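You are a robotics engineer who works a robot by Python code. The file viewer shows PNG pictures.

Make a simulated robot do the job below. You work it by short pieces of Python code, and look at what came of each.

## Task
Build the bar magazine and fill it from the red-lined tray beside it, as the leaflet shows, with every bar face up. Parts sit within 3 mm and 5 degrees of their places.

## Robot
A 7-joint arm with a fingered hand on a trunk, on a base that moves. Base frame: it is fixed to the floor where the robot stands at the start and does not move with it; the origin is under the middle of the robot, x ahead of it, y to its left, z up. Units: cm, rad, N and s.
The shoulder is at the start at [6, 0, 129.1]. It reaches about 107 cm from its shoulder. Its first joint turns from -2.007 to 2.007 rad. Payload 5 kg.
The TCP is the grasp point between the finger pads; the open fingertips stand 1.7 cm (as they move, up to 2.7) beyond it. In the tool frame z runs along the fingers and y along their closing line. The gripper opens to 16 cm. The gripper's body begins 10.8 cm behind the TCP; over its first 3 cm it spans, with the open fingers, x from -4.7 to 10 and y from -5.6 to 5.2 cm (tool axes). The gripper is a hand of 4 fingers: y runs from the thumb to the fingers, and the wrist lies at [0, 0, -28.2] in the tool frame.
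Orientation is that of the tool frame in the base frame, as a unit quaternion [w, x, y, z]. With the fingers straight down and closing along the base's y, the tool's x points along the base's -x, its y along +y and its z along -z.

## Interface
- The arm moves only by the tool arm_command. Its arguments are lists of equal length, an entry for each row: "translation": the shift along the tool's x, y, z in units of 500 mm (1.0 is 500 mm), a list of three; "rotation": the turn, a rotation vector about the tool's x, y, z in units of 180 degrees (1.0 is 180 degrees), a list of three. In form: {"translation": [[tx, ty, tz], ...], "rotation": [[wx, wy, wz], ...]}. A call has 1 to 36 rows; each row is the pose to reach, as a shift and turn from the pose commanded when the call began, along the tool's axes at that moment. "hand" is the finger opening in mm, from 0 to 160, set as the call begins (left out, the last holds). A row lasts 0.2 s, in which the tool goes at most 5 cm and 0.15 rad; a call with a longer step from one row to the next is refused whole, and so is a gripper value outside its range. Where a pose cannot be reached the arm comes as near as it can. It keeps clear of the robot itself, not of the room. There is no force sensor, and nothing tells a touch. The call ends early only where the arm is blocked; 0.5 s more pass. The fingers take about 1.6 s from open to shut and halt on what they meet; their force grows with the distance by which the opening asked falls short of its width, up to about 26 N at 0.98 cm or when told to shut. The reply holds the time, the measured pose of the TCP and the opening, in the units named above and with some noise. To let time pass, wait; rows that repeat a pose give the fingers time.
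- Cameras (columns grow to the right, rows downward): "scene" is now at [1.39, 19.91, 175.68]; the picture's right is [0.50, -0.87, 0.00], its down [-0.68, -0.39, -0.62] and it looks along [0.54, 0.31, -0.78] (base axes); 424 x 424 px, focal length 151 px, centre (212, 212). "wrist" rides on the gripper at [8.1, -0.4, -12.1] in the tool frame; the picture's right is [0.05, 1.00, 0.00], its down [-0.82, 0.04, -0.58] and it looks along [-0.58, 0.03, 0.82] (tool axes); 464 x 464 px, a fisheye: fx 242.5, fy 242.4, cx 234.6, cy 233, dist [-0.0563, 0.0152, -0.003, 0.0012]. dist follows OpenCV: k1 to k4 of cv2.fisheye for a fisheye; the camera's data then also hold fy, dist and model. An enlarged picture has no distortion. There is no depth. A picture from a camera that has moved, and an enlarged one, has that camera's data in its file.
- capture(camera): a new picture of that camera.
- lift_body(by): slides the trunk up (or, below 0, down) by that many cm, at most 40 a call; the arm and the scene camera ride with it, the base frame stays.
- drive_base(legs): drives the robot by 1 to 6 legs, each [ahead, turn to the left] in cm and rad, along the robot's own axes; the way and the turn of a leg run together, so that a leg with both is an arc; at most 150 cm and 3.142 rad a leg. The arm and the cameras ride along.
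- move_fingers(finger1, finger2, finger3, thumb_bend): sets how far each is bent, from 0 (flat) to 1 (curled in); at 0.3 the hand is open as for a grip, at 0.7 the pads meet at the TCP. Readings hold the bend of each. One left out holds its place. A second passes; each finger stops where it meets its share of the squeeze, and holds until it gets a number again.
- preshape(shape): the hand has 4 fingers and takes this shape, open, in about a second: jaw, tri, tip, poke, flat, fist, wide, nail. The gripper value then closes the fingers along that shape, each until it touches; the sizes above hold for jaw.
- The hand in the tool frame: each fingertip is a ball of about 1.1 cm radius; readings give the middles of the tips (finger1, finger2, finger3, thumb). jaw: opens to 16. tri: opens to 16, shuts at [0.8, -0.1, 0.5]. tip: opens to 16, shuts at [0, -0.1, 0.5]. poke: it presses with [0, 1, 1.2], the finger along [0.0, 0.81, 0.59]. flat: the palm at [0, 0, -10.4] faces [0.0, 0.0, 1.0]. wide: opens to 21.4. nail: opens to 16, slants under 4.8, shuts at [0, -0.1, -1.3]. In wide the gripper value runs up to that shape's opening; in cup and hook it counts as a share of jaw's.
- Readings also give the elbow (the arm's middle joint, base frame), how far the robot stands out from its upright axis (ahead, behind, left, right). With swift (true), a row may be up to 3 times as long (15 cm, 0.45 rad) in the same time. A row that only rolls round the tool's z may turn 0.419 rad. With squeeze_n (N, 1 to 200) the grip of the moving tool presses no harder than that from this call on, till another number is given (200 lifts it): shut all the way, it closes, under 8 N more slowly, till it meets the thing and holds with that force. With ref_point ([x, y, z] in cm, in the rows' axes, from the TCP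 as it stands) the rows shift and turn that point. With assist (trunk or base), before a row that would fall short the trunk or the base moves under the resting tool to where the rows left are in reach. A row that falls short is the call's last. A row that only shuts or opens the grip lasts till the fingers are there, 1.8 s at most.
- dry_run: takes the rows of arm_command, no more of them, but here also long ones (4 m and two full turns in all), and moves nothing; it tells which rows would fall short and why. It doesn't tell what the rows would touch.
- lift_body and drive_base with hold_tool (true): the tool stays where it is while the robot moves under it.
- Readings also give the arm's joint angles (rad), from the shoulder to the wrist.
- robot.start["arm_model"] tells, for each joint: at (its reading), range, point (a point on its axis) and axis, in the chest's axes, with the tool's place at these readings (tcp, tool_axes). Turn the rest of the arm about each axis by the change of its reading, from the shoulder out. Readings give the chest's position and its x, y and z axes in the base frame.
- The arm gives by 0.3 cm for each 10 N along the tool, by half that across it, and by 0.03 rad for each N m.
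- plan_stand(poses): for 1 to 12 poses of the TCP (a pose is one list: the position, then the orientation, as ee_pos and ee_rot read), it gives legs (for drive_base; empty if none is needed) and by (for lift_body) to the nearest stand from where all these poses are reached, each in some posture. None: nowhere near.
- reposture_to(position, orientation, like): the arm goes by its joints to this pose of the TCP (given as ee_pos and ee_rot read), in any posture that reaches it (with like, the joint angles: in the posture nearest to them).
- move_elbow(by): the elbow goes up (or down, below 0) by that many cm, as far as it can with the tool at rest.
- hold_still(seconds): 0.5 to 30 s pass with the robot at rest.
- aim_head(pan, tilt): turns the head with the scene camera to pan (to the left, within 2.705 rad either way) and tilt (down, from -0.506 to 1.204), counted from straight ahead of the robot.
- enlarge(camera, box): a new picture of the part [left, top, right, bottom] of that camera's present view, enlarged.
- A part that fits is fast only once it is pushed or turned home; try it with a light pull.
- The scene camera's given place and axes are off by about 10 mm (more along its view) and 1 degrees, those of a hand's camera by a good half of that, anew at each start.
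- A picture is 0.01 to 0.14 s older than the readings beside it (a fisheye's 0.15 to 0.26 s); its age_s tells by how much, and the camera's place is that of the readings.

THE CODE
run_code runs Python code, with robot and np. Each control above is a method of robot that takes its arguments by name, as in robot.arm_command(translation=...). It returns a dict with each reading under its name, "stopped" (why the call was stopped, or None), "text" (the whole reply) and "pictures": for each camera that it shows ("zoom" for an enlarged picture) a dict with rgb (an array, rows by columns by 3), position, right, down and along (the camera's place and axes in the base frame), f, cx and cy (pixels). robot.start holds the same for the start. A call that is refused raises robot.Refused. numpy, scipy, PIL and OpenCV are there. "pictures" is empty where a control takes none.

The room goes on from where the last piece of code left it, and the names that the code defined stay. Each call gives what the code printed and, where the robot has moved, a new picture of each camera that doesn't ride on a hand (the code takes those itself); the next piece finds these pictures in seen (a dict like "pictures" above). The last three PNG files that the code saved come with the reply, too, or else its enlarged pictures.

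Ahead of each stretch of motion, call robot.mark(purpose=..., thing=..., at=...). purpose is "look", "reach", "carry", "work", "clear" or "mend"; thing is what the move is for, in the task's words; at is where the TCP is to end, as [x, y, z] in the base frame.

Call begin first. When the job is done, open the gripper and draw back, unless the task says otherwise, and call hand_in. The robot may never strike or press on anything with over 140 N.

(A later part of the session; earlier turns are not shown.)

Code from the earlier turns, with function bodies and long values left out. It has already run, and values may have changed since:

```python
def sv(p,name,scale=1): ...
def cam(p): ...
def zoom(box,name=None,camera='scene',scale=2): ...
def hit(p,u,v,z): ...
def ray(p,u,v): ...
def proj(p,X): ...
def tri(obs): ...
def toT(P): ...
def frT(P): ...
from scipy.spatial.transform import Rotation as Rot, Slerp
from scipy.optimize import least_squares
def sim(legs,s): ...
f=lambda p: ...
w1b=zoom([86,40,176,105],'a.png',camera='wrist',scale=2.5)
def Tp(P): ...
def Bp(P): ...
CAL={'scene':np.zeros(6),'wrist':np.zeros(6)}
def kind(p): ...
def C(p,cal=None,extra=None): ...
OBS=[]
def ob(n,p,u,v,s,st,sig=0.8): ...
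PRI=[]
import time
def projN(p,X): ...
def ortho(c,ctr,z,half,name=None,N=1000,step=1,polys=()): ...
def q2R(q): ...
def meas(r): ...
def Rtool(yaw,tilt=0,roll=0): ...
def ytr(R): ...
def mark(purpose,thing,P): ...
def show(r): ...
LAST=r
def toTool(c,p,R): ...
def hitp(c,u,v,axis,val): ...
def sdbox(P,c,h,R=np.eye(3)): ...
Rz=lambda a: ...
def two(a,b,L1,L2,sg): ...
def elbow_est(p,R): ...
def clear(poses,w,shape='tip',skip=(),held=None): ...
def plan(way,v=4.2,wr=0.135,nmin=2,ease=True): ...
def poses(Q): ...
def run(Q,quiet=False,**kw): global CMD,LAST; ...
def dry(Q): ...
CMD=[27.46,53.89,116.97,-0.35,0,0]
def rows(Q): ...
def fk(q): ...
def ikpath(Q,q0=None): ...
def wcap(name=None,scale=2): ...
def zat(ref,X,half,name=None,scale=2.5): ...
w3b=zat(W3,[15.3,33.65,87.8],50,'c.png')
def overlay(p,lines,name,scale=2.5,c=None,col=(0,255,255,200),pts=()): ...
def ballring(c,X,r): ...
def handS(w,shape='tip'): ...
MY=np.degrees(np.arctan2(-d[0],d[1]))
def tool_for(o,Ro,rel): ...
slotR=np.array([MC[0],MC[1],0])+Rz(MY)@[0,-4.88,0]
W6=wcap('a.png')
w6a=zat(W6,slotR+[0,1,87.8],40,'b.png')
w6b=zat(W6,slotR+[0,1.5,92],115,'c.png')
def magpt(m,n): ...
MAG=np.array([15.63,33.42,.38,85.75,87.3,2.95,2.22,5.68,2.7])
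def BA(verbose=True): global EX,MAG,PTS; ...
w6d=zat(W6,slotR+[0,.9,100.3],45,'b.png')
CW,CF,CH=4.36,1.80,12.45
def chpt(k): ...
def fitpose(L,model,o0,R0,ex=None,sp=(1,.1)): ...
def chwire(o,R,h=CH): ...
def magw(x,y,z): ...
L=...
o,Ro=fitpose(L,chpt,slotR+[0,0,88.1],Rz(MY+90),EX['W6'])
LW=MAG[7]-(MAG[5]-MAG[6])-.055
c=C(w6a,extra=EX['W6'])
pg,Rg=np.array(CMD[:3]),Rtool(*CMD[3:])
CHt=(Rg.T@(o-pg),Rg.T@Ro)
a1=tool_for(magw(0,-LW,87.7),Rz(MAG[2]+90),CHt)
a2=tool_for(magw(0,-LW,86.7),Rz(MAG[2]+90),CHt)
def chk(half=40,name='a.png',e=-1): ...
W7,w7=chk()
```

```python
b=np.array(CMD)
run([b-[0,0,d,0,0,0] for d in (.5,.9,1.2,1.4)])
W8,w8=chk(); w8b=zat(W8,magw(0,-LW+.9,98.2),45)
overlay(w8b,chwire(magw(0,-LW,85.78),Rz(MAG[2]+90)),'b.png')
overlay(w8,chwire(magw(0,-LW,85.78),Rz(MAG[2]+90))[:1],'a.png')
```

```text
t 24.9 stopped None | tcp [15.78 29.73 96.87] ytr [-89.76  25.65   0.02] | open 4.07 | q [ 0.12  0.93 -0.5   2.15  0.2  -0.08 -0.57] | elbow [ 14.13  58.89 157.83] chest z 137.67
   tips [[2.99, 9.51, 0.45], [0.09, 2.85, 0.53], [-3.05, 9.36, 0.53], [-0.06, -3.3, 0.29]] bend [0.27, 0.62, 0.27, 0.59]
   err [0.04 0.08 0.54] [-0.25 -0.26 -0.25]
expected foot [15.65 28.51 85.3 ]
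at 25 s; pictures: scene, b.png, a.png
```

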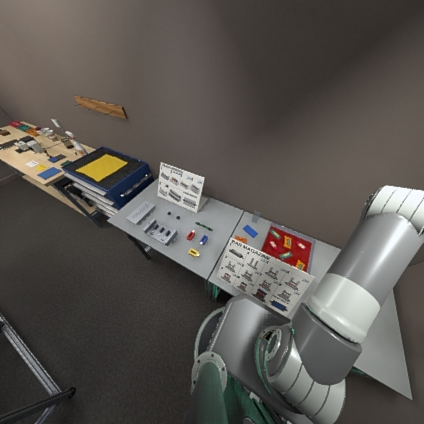

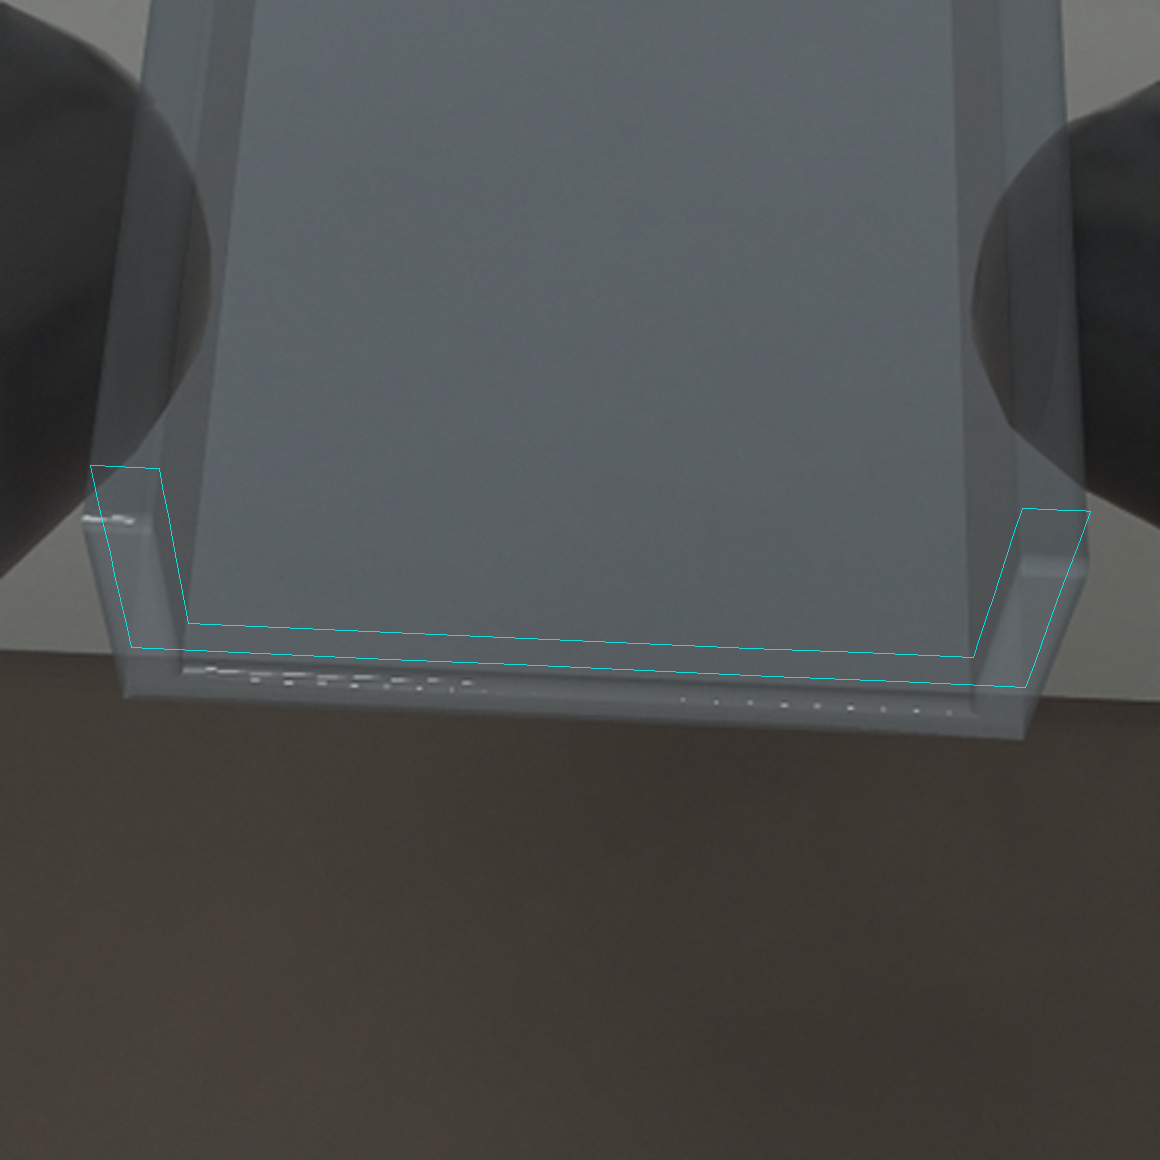

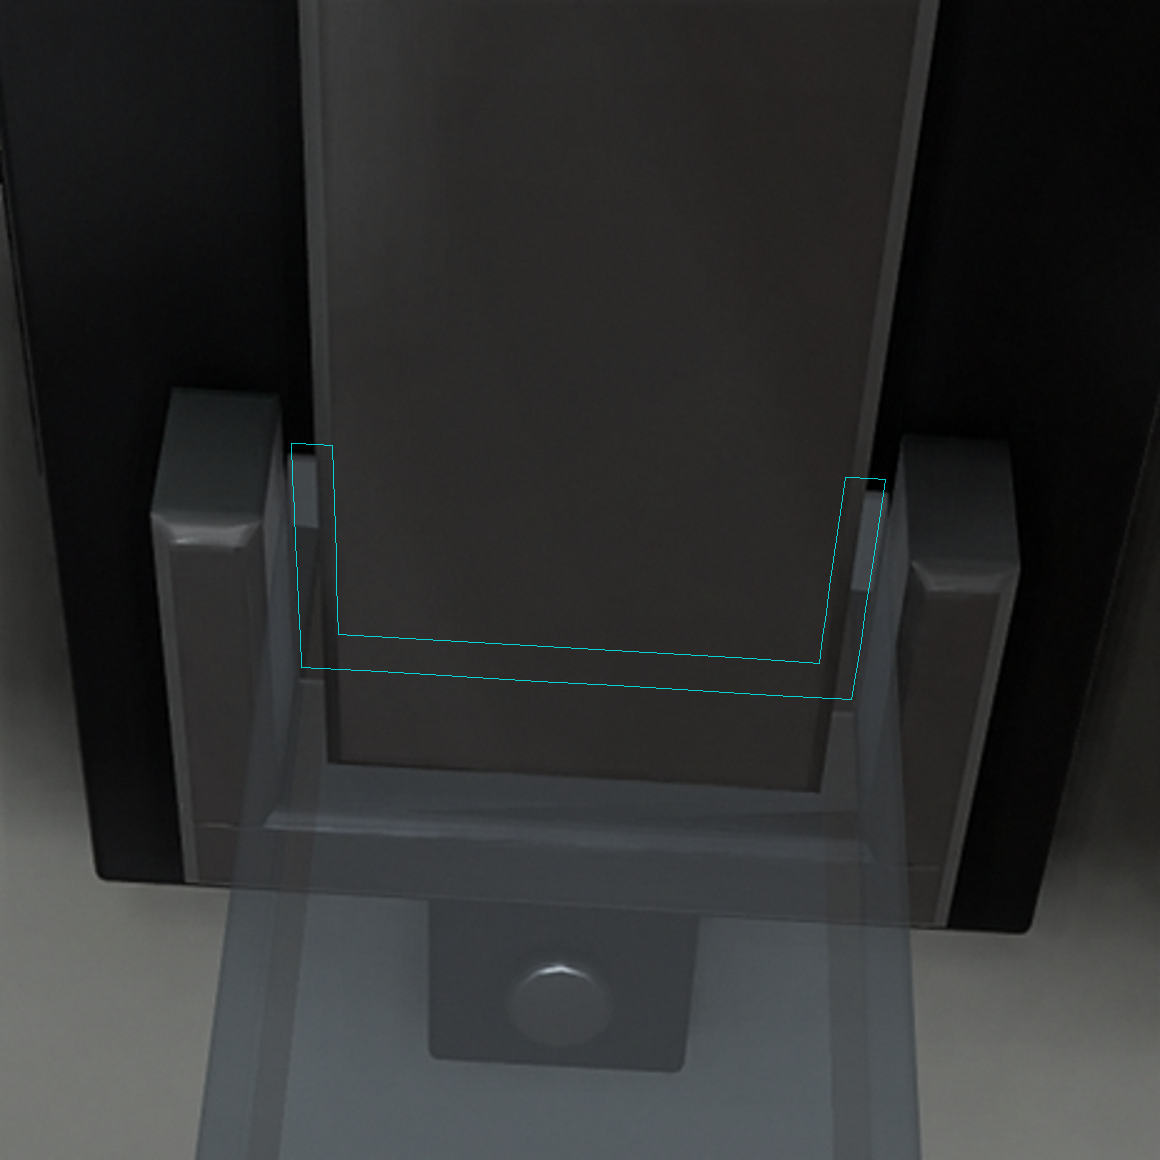

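```python
def camfix(L,sp=(.06,.002)):
    def f(x): return np.r_[np.ravel([projN(C(p,extra=x),magpt(MAG,'m_'+k) if '_' in k else PTS[k])-np.array([u,v])/s for p,s,k,u,v in L])/.7,x[:3]/sp[0],x[3:]/sp[1]]
    s=least_squares(f,np.zeros(6),loss='soft_l1',f_scale=2); print('camfix',s.x[:3],np.degrees(s.x[3:]),'res',(s.fun[:-6]*.7).round(1)); return s.x
ex=camfix([(w8,2.5,k,u,v) for k,(u,v) in dict(bo_F_R=(173,388),bi_F_R=(279,394),co_F_R=(151,514),ci_F_R=(263,519),bi_B_R=(902,434),bo_B_R=(1006,441),ci_B_R=(910,560),co_B_R=(1019,568),oc_F_R=(184,881),oc_B_R=(946,926)).items()])
L=[(w8,2.5,'bFL',289,453),(w8,2.5,'bFR',888,491),(w8b,2.5,'tFL',82,521),(w8b,2.5,'tFR',1089,569),(w8b,2.5,'tWL',125,696),(w8b,2.5,'tWR',1024,740)]
o8,R8=fitpose(L,chpt,magw(0,-LW,85.8),Rz(MAG[2]+90),ex)
print(o8,magw(0,-LW,MAG[3]),np.degrees(Rot.from_matrix(R8@Rz(MAG[2]+90).T).as_rotvec()))
```

```text
camfix [-0.   -0.02 -0.14] [0.02 0.02 0.07] res [ 0.2  0.2 -0.3  0.4  0.4 -0.5 -0.9  0.2  0.5  0.3  0.1  0.1  0.2 -0.1 -0.5 -0.7  1.3  0.2 -1.  -0.3]
res px [-0.2  0.   0.5  0.2 -0.   0.4  0.3  0.2 -0.3  0.1 -0.1 -1.1] sd [0.01 0.01 0.01] [0.07 0.04 0.14]
[15.65 28.57 85.88] [15.65 28.51 85.78] [ 0.56 -0.03 -0.05]
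at 25 s; pictures: none, as the robot has not moved
```

```python
b=np.array(CMD)
run([b+[0,0,d,0,0,0] for d in (.5,.83)])
W9=wcap(); w9=zat(W9,magw(0,-LW+1,86.8),40); w9b=zat(W9,magw(0,-LW+.9,98.2),45)
overlay(w9b,chwire(o8,R8),'b.png'); overlay(w9,chwire(o8,R8)[:1],'a.png')
```

```text
t 25.6 stopped None | tcp [15.68 29.61 97.29] ytr [-89.57  25.4    0.11] | open 4.0 | q [ 0.12  0.92 -0.5   2.16  0.2  -0.07 -0.57] | elbow [ 14.25  58.69 158.03] chest z 137.73
   tips [[2.99, 9.51, 0.45], [0.01, 2.78, 0.49], [-3.05, 9.36, 0.53], [-0.06, -3.3, 0.29]] bend [0.27, 0.62, 0.27, 0.59]
   err [-0.05 -0.04  0.13] [ 0.   -0.18 -0.11]
at 26 s; pictures: scene, b.png, a.png
```

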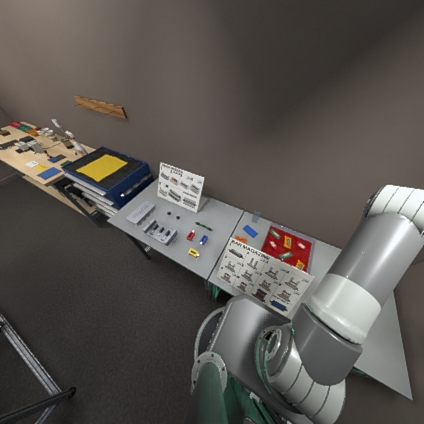

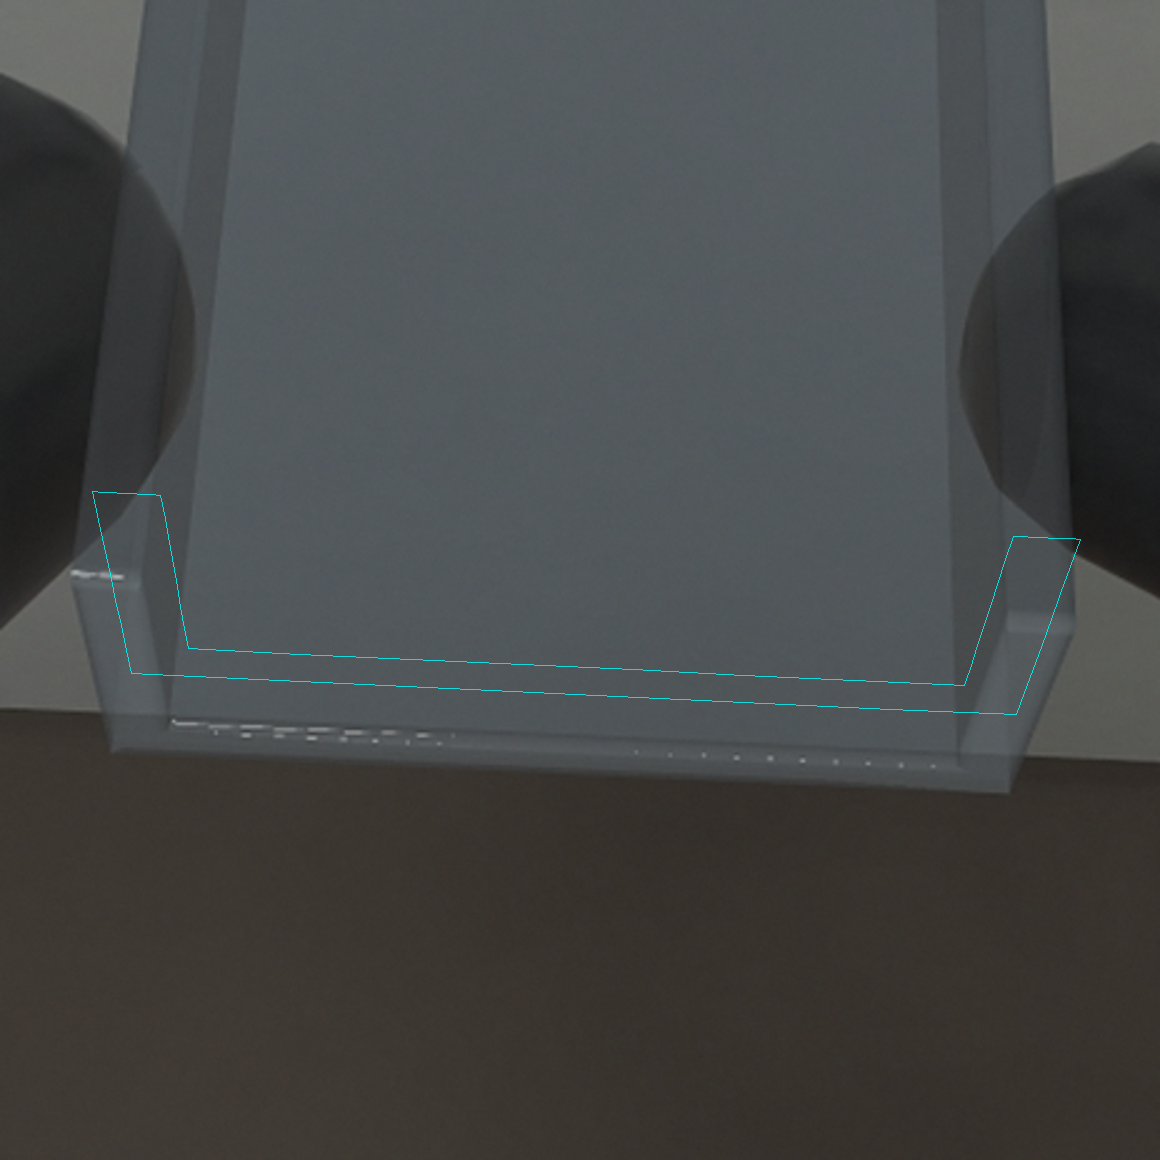

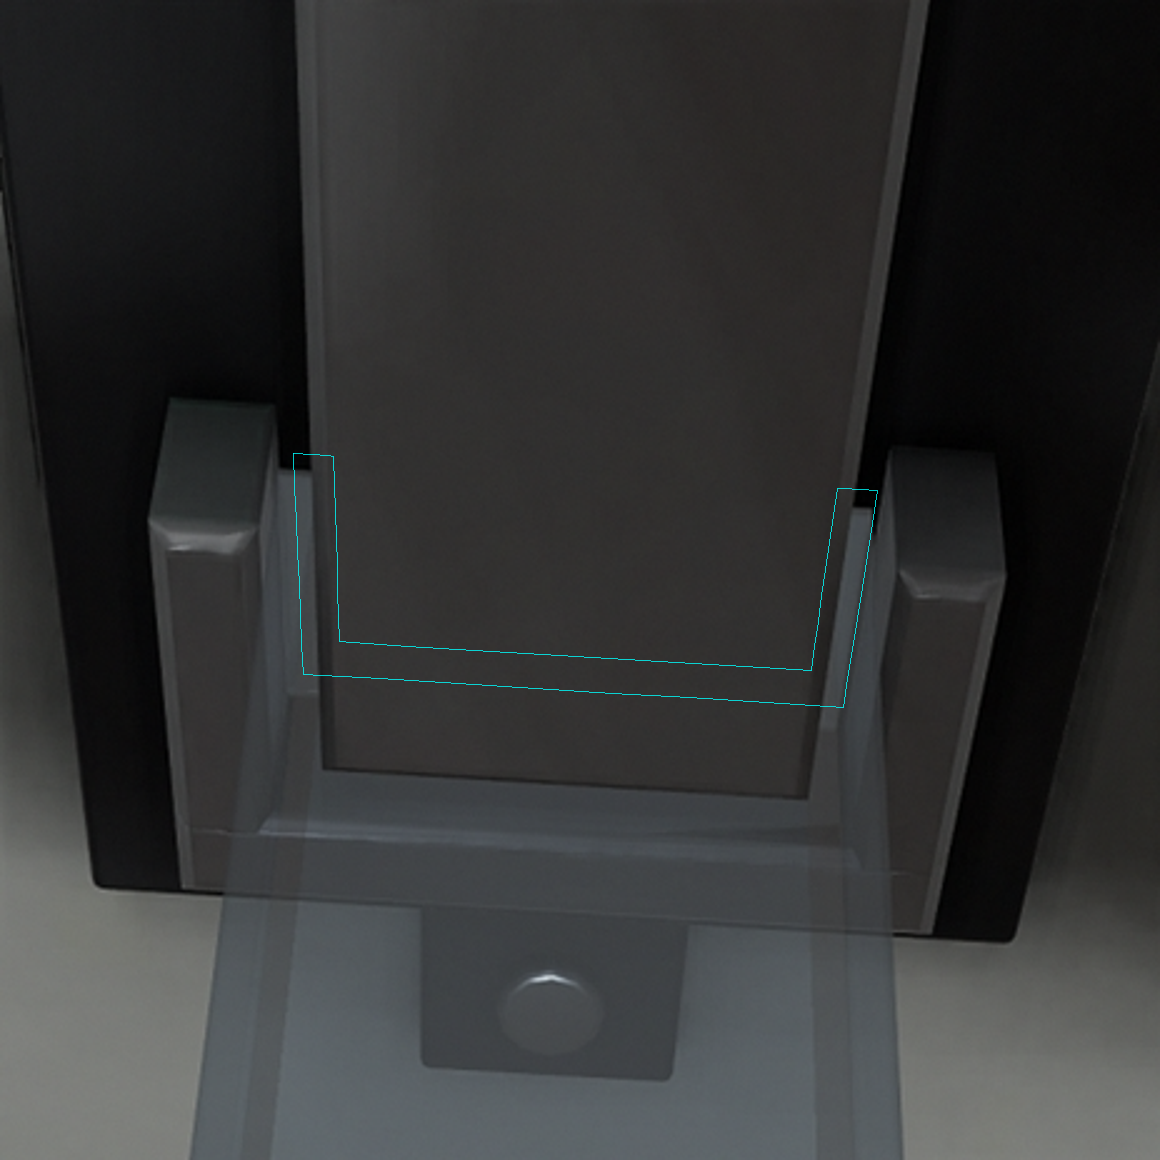

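```python
ex=camfix([(w9,2.5,k,u,v) for k,(u,v) in dict(bo_F_R=(170,399),bi_F_R=(275,405),co_F_R=(148,520),ci_F_R=(259,527),bi_B_R=(889,446),bo_B_R=(993,453),ci_B_R=(897,569),co_B_R=(1005,575),oc_F_R=(182,888),oc_B_R=(933,933)).items()])
L=[(w9,2.5,'bFL',277,467),(w9,2.5,'bFR',875,508),(w9b,2.5,'tFL',70,576),(w9b,2.5,'tFR',1076,625),(w9b,2.5,'tWL',112,750),(w9b,2.5,'tWR',1010,794)]
o9,R9=fitpose(L,chpt,magw(0,-LW,85.8),Rz(MAG[2]+90),ex)
print(o9,magw(0,-LW,MAG[3]),np.degrees(Rot.from_matrix(R9@Rz(MAG[2]+90).T).as_rotvec()))
print(LAST['text'])
w9n=zat(W9,magw(0,-LW+1,86.8),40,'a.png'); print(cam(w9n),cam(w9))
```

```text
camfix [ 0.02 -0.13 -0.34] [0.   0.02 0.11] res [ 0.5  0.1 -0.2  0.4  0.7  0.3 -0.7  0.2  0.7 -0.  -0.3 -0.2  0.3 -0.4 -0.6 -0.1  0.7 -0.2 -1.3 -0.4]
res px [ 0.8  0.2 -0.5 -0.1 -0.1  0.4  0.5  0.3 -0.5 -0.1 -0.1 -1. ] sd [0.01 0.01 0.01] [0.07 0.05 0.14]
[15.62 28.6  85.97] [15.65 28.51 85.78] [ 1.11  0.1  -0.26]
t: 25.6
ee_pos: [79.64, 19.14, 97.29]
ee_rot: [0.175, 0.587, 0.779, -0.133]
opening: 4.0
shape: tip
bend: [0.27, 0.62, 0.27, 0.59]
fingertips: [[2.99, 9.51, 0.45], [0.01, 2.78, 0.49], [-3.05, 9.36, 0.53], [-0.06, -3.3, 0.29]]
joint angles: [0.119, 0.923, -0.501, 2.159, 0.195, -0.075, -0.572]
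elbow: [70.44, 46.76, 158.03]
joints allow a turn about the tool's z of: [4.887, -4.887]
trunk travel left (down, up): [-98.5, 0.5]
robot x, y, heading: [31.55, 41.97, 0.266]
stands out: [51.1, 30.2, 34.5, 39.3]
chest position: [31.5, 42.34, 137.73]
chest axes: [[0.9647, 0.2634, 0.0], [-0.2634, 0.9647, -0.0001], [0.0, 0.0001, 1.0]]
head pan, tilt: [0.522, 0.895]
{'position': array([ 75.82,  31.05, 104.83]), 'right': array([ 0.95,  0.32, -0.02]), 'down': array([ 0.18, -0.46,  0.87]), 'along': array([ 0.27, -0.83, -0.49]), 'f': 1039.8, 'cx': 224.2, 'cy': 779.1, 'age_s': 0.222} {'position': array([ 75.82,  31.05, 104.83]), 'right': array([ 0.95,  0.32, -0.02]), 'down': array([ 0.18, -0.46,  0.87]), 'along': array([ 0.27, -0.83, -0.49]), 'f': 1039.8, 'cx': 224.2, 'cy': 779.1, 'age_s': 0.222}
at 26 s; pictures: a.png
```

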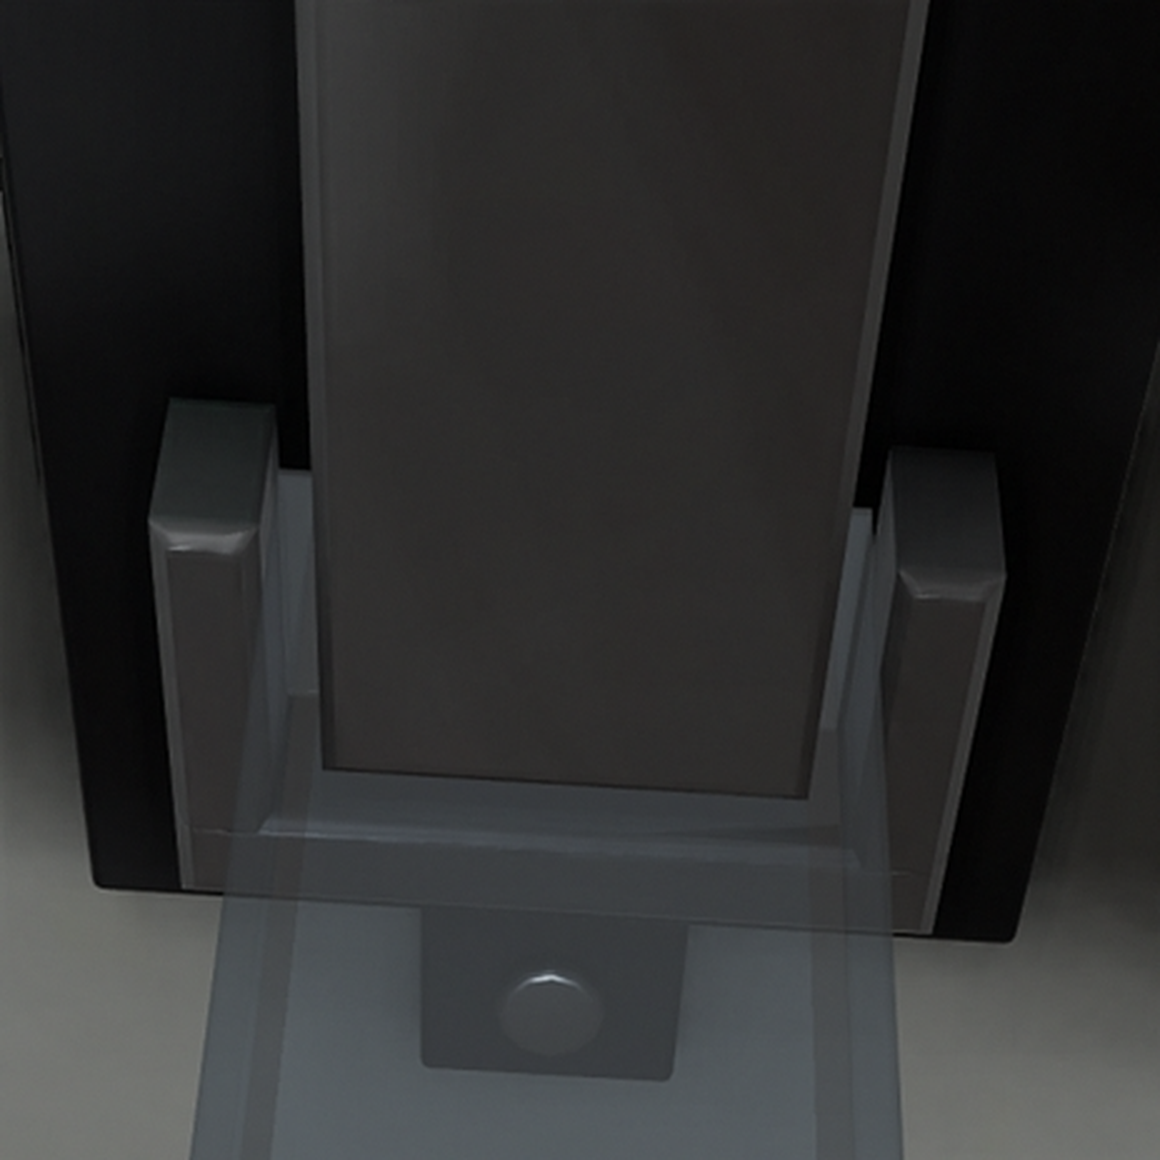

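```python
time.sleep(0.4)
r=robot.capture(camera='wrist'); print(r['text'],r['taken'])
W9=r['pictures']['wrist']; w9=zat(W9,magw(0,-LW+1,86.8),40,'a.png'); w9b=zat(W9,magw(0,-LW+.9,98.2),45,'b.png'); print(cam(w9))
```

```text
taken 
{'position': array([ 75.82,  31.05, 104.83]), 'right': array([ 0.95,  0.32, -0.02]), 'down': array([ 0.18, -0.46,  0.87]), 'along': array([ 0.27, -0.83, -0.49]), 'f': 1039.8, 'cx': 224.2, 'cy': 779.1, 'age_s': 0.222}
at 26 s; pictures: a.png, b.png
```

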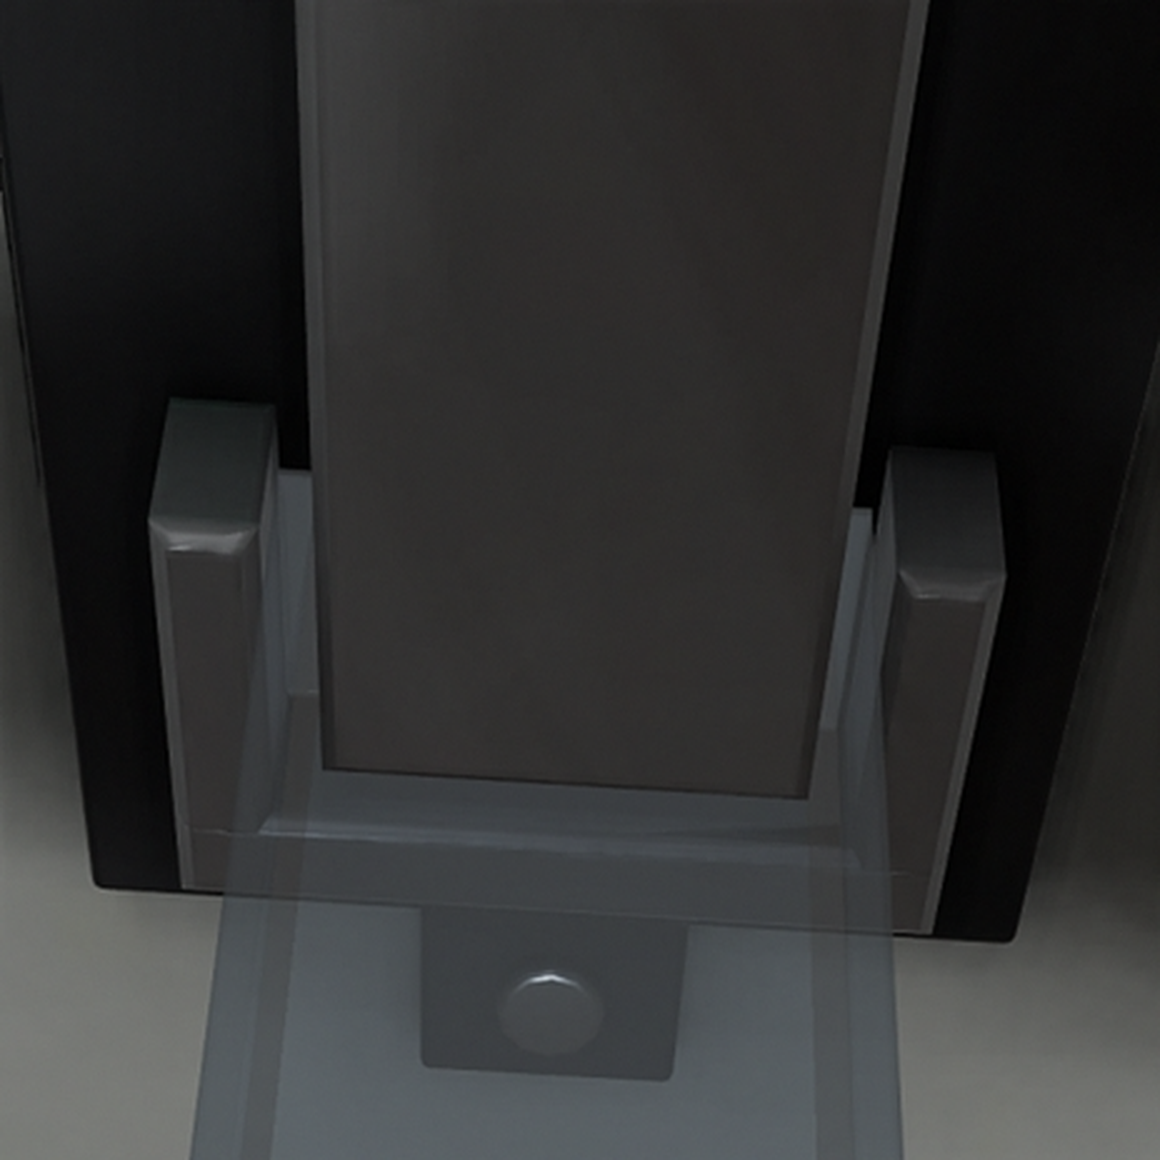

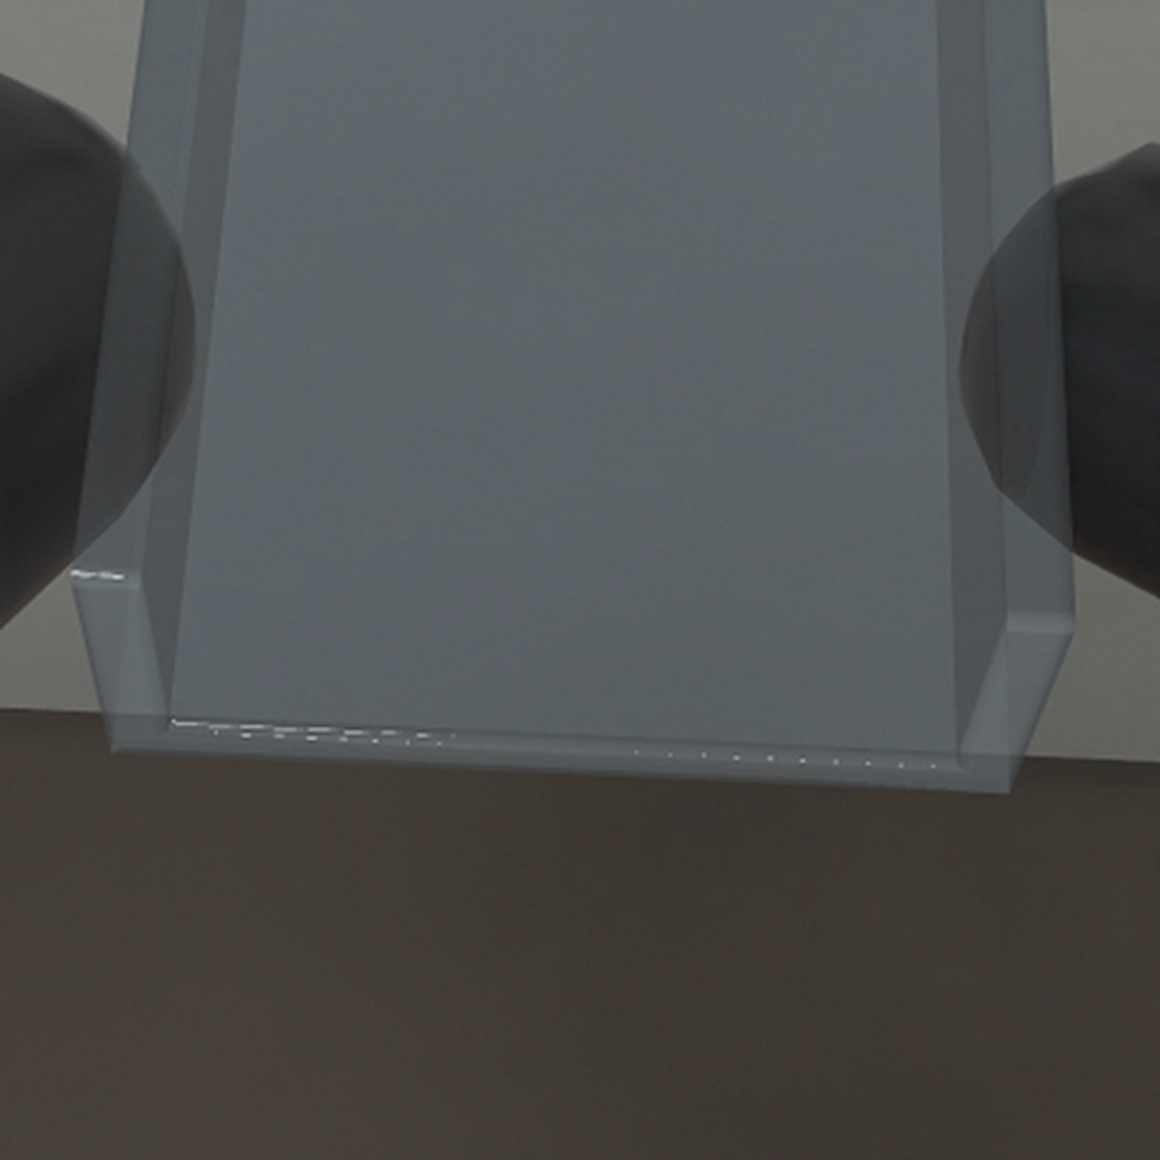

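```python
r=robot.hold_still(seconds=0.5); show(r); LAST=r
W9=wcap(); w9=zat(W9,magw(0,-LW+1,86.8),40,'a.png'); w9b=zat(W9,magw(0,-LW+.9,98.2),45,'b.png'); print(cam(w9),cam(w9b))
```

```text
t 26.1 stopped None | tcp [15.69 29.61 97.29] ytr [-89.57  25.4    0.11] | open 4.0 | q [ 0.12  0.92 -0.5   2.16  0.2  -0.07 -0.57] | elbow [ 14.25  58.69 158.03] chest z 137.75
   tips [[2.99, 9.51, 0.45], [0.01, 2.78, 0.49], [-3.05, 9.36, 0.53], [-0.06, -3.3, 0.29]] bend [0.27, 0.62, 0.27, 0.59]
{'position': array([ 75.84,  31.05, 104.83]), 'right': array([ 0.95,  0.32, -0.02]), 'down': array([ 0.18, -0.46,  0.87]), 'along': array([ 0.27, -0.83, -0.49]), 'f': 1039.8, 'cx': 224.2, 'cy': 779.1, 'age_s': 0.233} {'position': array([ 75.84,  31.05, 104.83]), 'right': array([ 0.95,  0.32, -0.02]), 'down': array([ 0.18, -0.46,  0.87]), 'along': array([ 0.27, -0.83, -0.49]), 'f': 1212.9, 'cx': 250.8, 'cy': 215.9, 'age_s': 0.233}
at 26 s; pictures: scene, a.png, b.png
```

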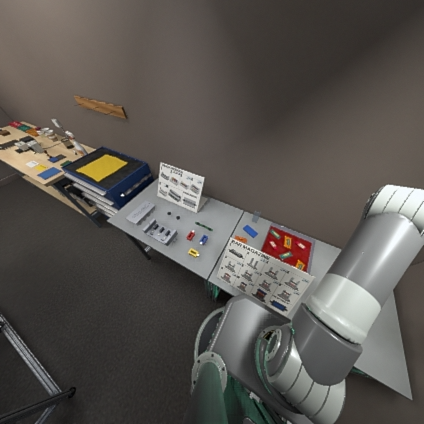

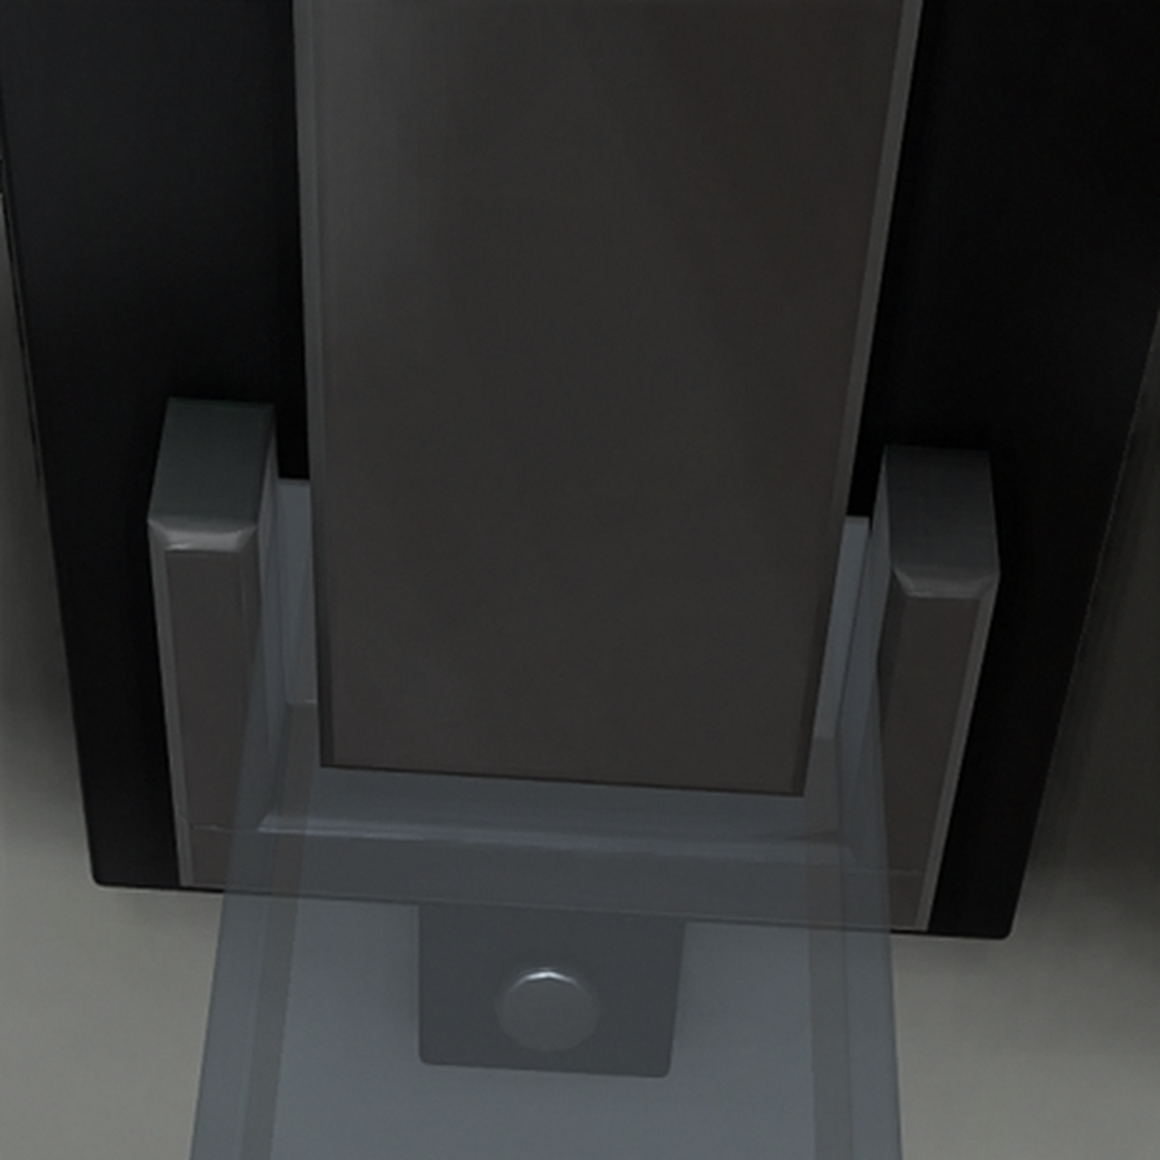

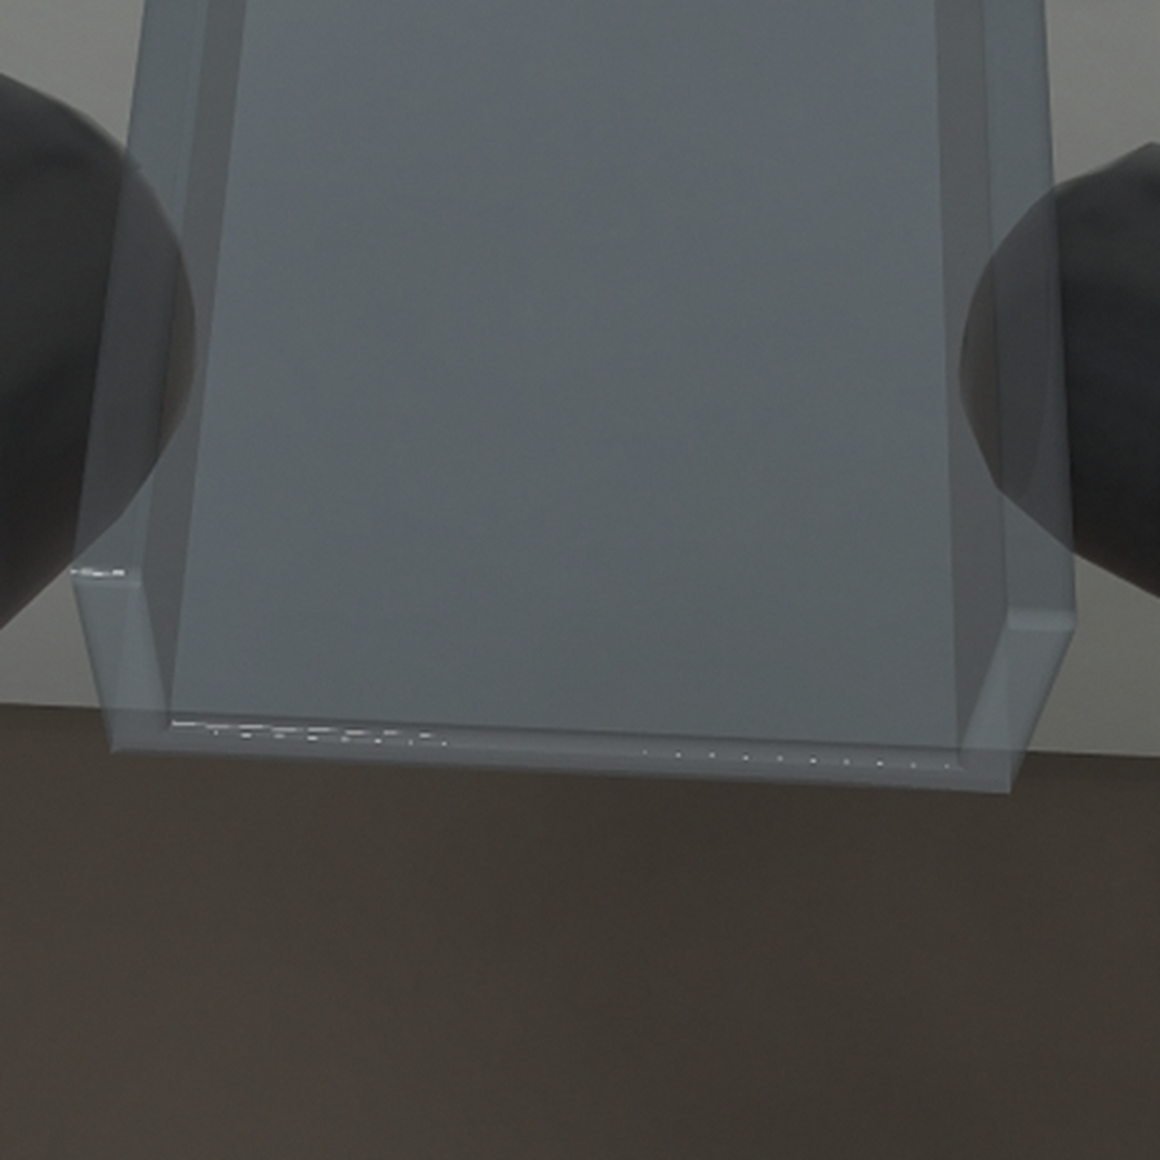

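```python
ex=camfix([(w9,2.5,k,u,v) for k,(u,v) in dict(bo_F_R=(168,398),bi_F_R=(273,404),co_F_R=(146,518),ci_F_R=(257,524),bi_B_R=(885,445),bo_B_R=(988,451),ci_B_R=(893,566),co_B_R=(1000,572),oc_F_R=(180,885),oc_B_R=(927,930)).items()],sp=(.2,.002))
L=[(w9,2.5,'bFL',278,478),(w9,2.5,'bFR',869,517),(w9b,2.5,'tFL',70,574),(w9b,2.5,'tFR',1076,624),(w9b,2.5,'tWL',112,750),(w9b,2.5,'tWR',1011,794)]
o9,R9=fitpose(L,chpt,magw(0,-LW,85.8),Rz(MAG[2]+90),ex)
print(o9,magw(0,-LW,MAG[3]),np.degrees(Rot.from_matrix(R9@Rz(MAG[2]+90).T).as_rotvec()))
```

```text
camfix [ 0.04 -0.11 -0.29] [0.04 0.03 0.1 ] res [ 0.3 -0.1 -0.5  0.1  0.5  0.2 -1.1  0.5  0.7 -0.4  0.  -0.2  0.2 -0.1 -0.4  0.2  0.6  0.  -0.4 -0.3]
res px [-0.  -0.   0.5  0.2  0.1  0.7  0.5 -0.2 -0.5  0.2 -0.5 -1. ] sd [0.01 0.01 0.01] [0.08 0.04 0.14]
[15.63 28.53 86.02] [15.65 28.51 85.78] [ 0.76  0.18 -0.27]
at 26 s; pictures: none, as the robot has not moved
```

```python
b=np.array(CMD)
run([b+[0,0,d,0,0,0] for d in (.28,.33,.34)])
Wa=wcap(); wa=zat(Wa,magw(0,-LW+1,86.8),40,'a.png'); wab=zat(Wa,magw(0,-LW+.9,98.6),45,'b.png')
```

```text
t 26.8 stopped None | tcp [15.72 29.54 97.57] ytr [-89.57  25.4    0.11] | open 4.0 | q [ 0.12  0.92 -0.5   2.16  0.19 -0.07 -0.57] | elbow [ 13.89  58.72 158.65] chest z 137.75
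   tips [[2.99, 9.51, 0.45], [0.01, 2.78, 0.49], [-3.05, 9.36, 0.53], [-0.06, -3.3, 0.29]] bend [0.27, 0.62, 0.27, 0.59]
   err [-0.01 -0.11  0.07] [ 0.   -0.18 -0.11]
at 27 s; pictures: scene, a.png, b.png
```

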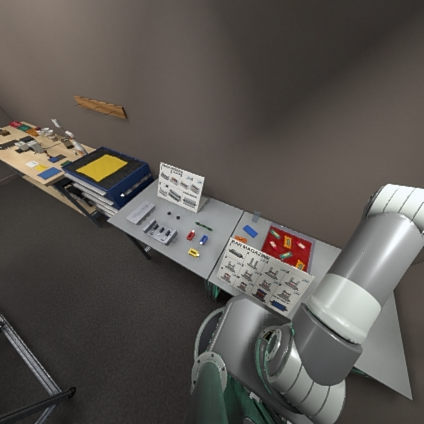

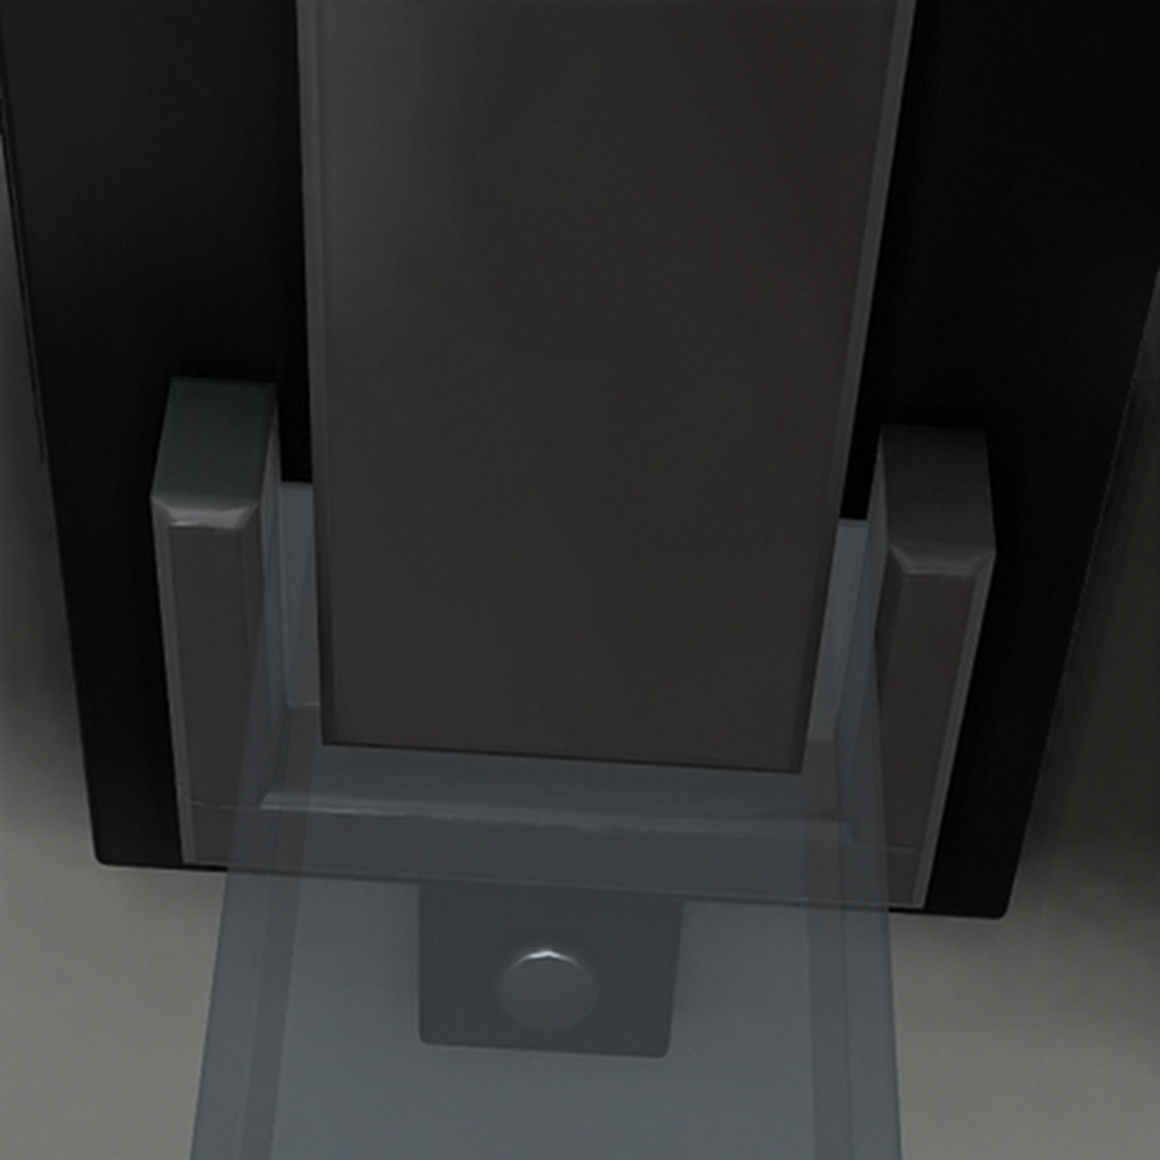

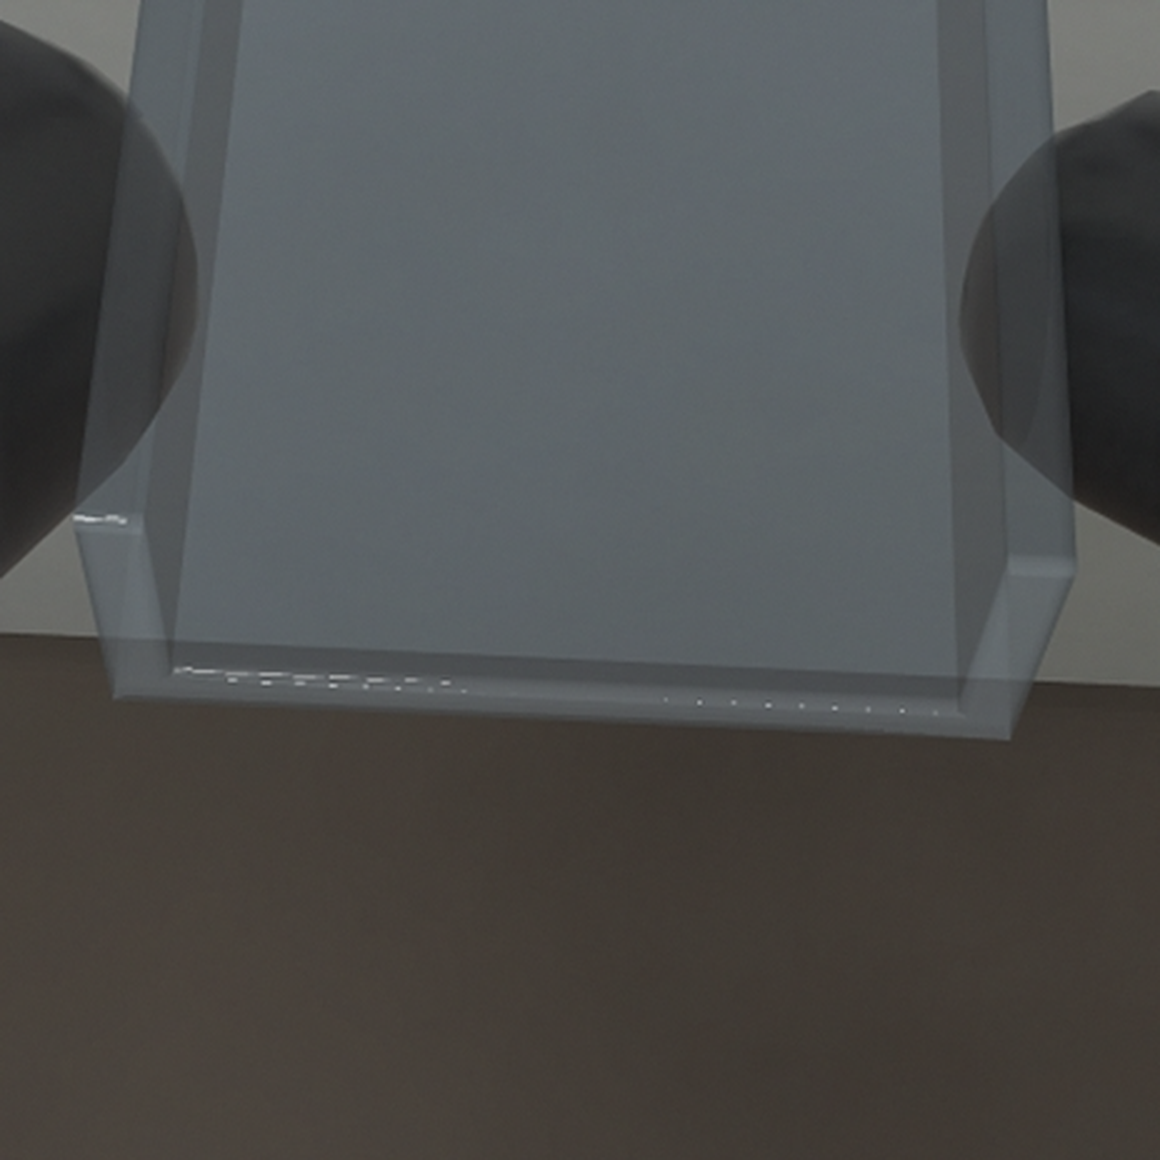

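```python
pg,Rg=np.array(CMD[:3])-[0,0,.34],Rtool(*CMD[3:])
CHt=(Rg.T@(o9-pg),Rg.T@R9)
RR=Rz(MAG[2]+90); ZS=85.88
def at(z,e=-1): return tool_for(magw(0,e*LW,z),Rz(MAG[2]-e*90),CHt)
print(np.array(at(ZS)),CMD)
mark('work','press the clear channel home in the right slot',at(ZS)[:3])
run([at(z) for z in (87.0,87.5,87.0,86.3,85.7,85.2,84.8,84.6,84.58)],squeeze_n=200)
Wb=wcap(); wb=zat(Wb,magw(0,-LW+1,86.8),40,'a.png')
run([at(z) for z in (85.2,85.8,86.1,86.2,86.21)])
Wc=wcap(); wc=zat(Wc,magw(0,-LW+1,86.8),40,'b.png'); wcb=zat(Wc,magw(0,-LW+.9,98.4),45,'c.png')
```

```text
[ 15.71  29.77  97.01 -89.19  26.17   0.12] [np.float64(15.732913899902634), np.float64(29.650604241475193), np.float64(97.50249990105571), np.float64(-89.38091494691164), np.float64(25.39918580951888), np.float64(0.3060764113632027)]
t 28.7 stopped None | tcp [15.63 29.67 96.75] ytr [-89.2   26.51   0.1 ] | open 4.05 | q [ 0.1   0.95 -0.51  2.16  0.21 -0.1  -0.55] | elbow [ 14.64  59.43 157.4 ] chest z 137.74
   tips [[2.99, 9.51, 0.45], [-0.06, 2.8, 0.5], [-3.05, 9.36, 0.53], [0.01, -3.2, 0.36]] bend [0.27, 0.62, 0.27, 0.59]
   err [-0.08 -0.1   1.04] [-0.34 -0.02  0.  ]
t 29.8 stopped None | tcp [15.62 29.7  97.51] ytr [-88.98  26.1    0.01] | open 4.02 | q [ 0.1   0.93 -0.52  2.17  0.2  -0.08 -0.56] | elbow [ 14.25  59.36 158.17] chest z 137.64
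   tips [[2.99, 9.51, 0.45], [0.02, 2.78, 0.61], [-3.05, 9.36, 0.53], [0.01, -3.2, 0.36]] bend [0.27, 0.62, 0.27, 0.59]
   err [-0.09 -0.07  0.17] [ 0.06 -0.09  0.25]
at 30 s; pictures: scene, a.png, b.png, c.png
```

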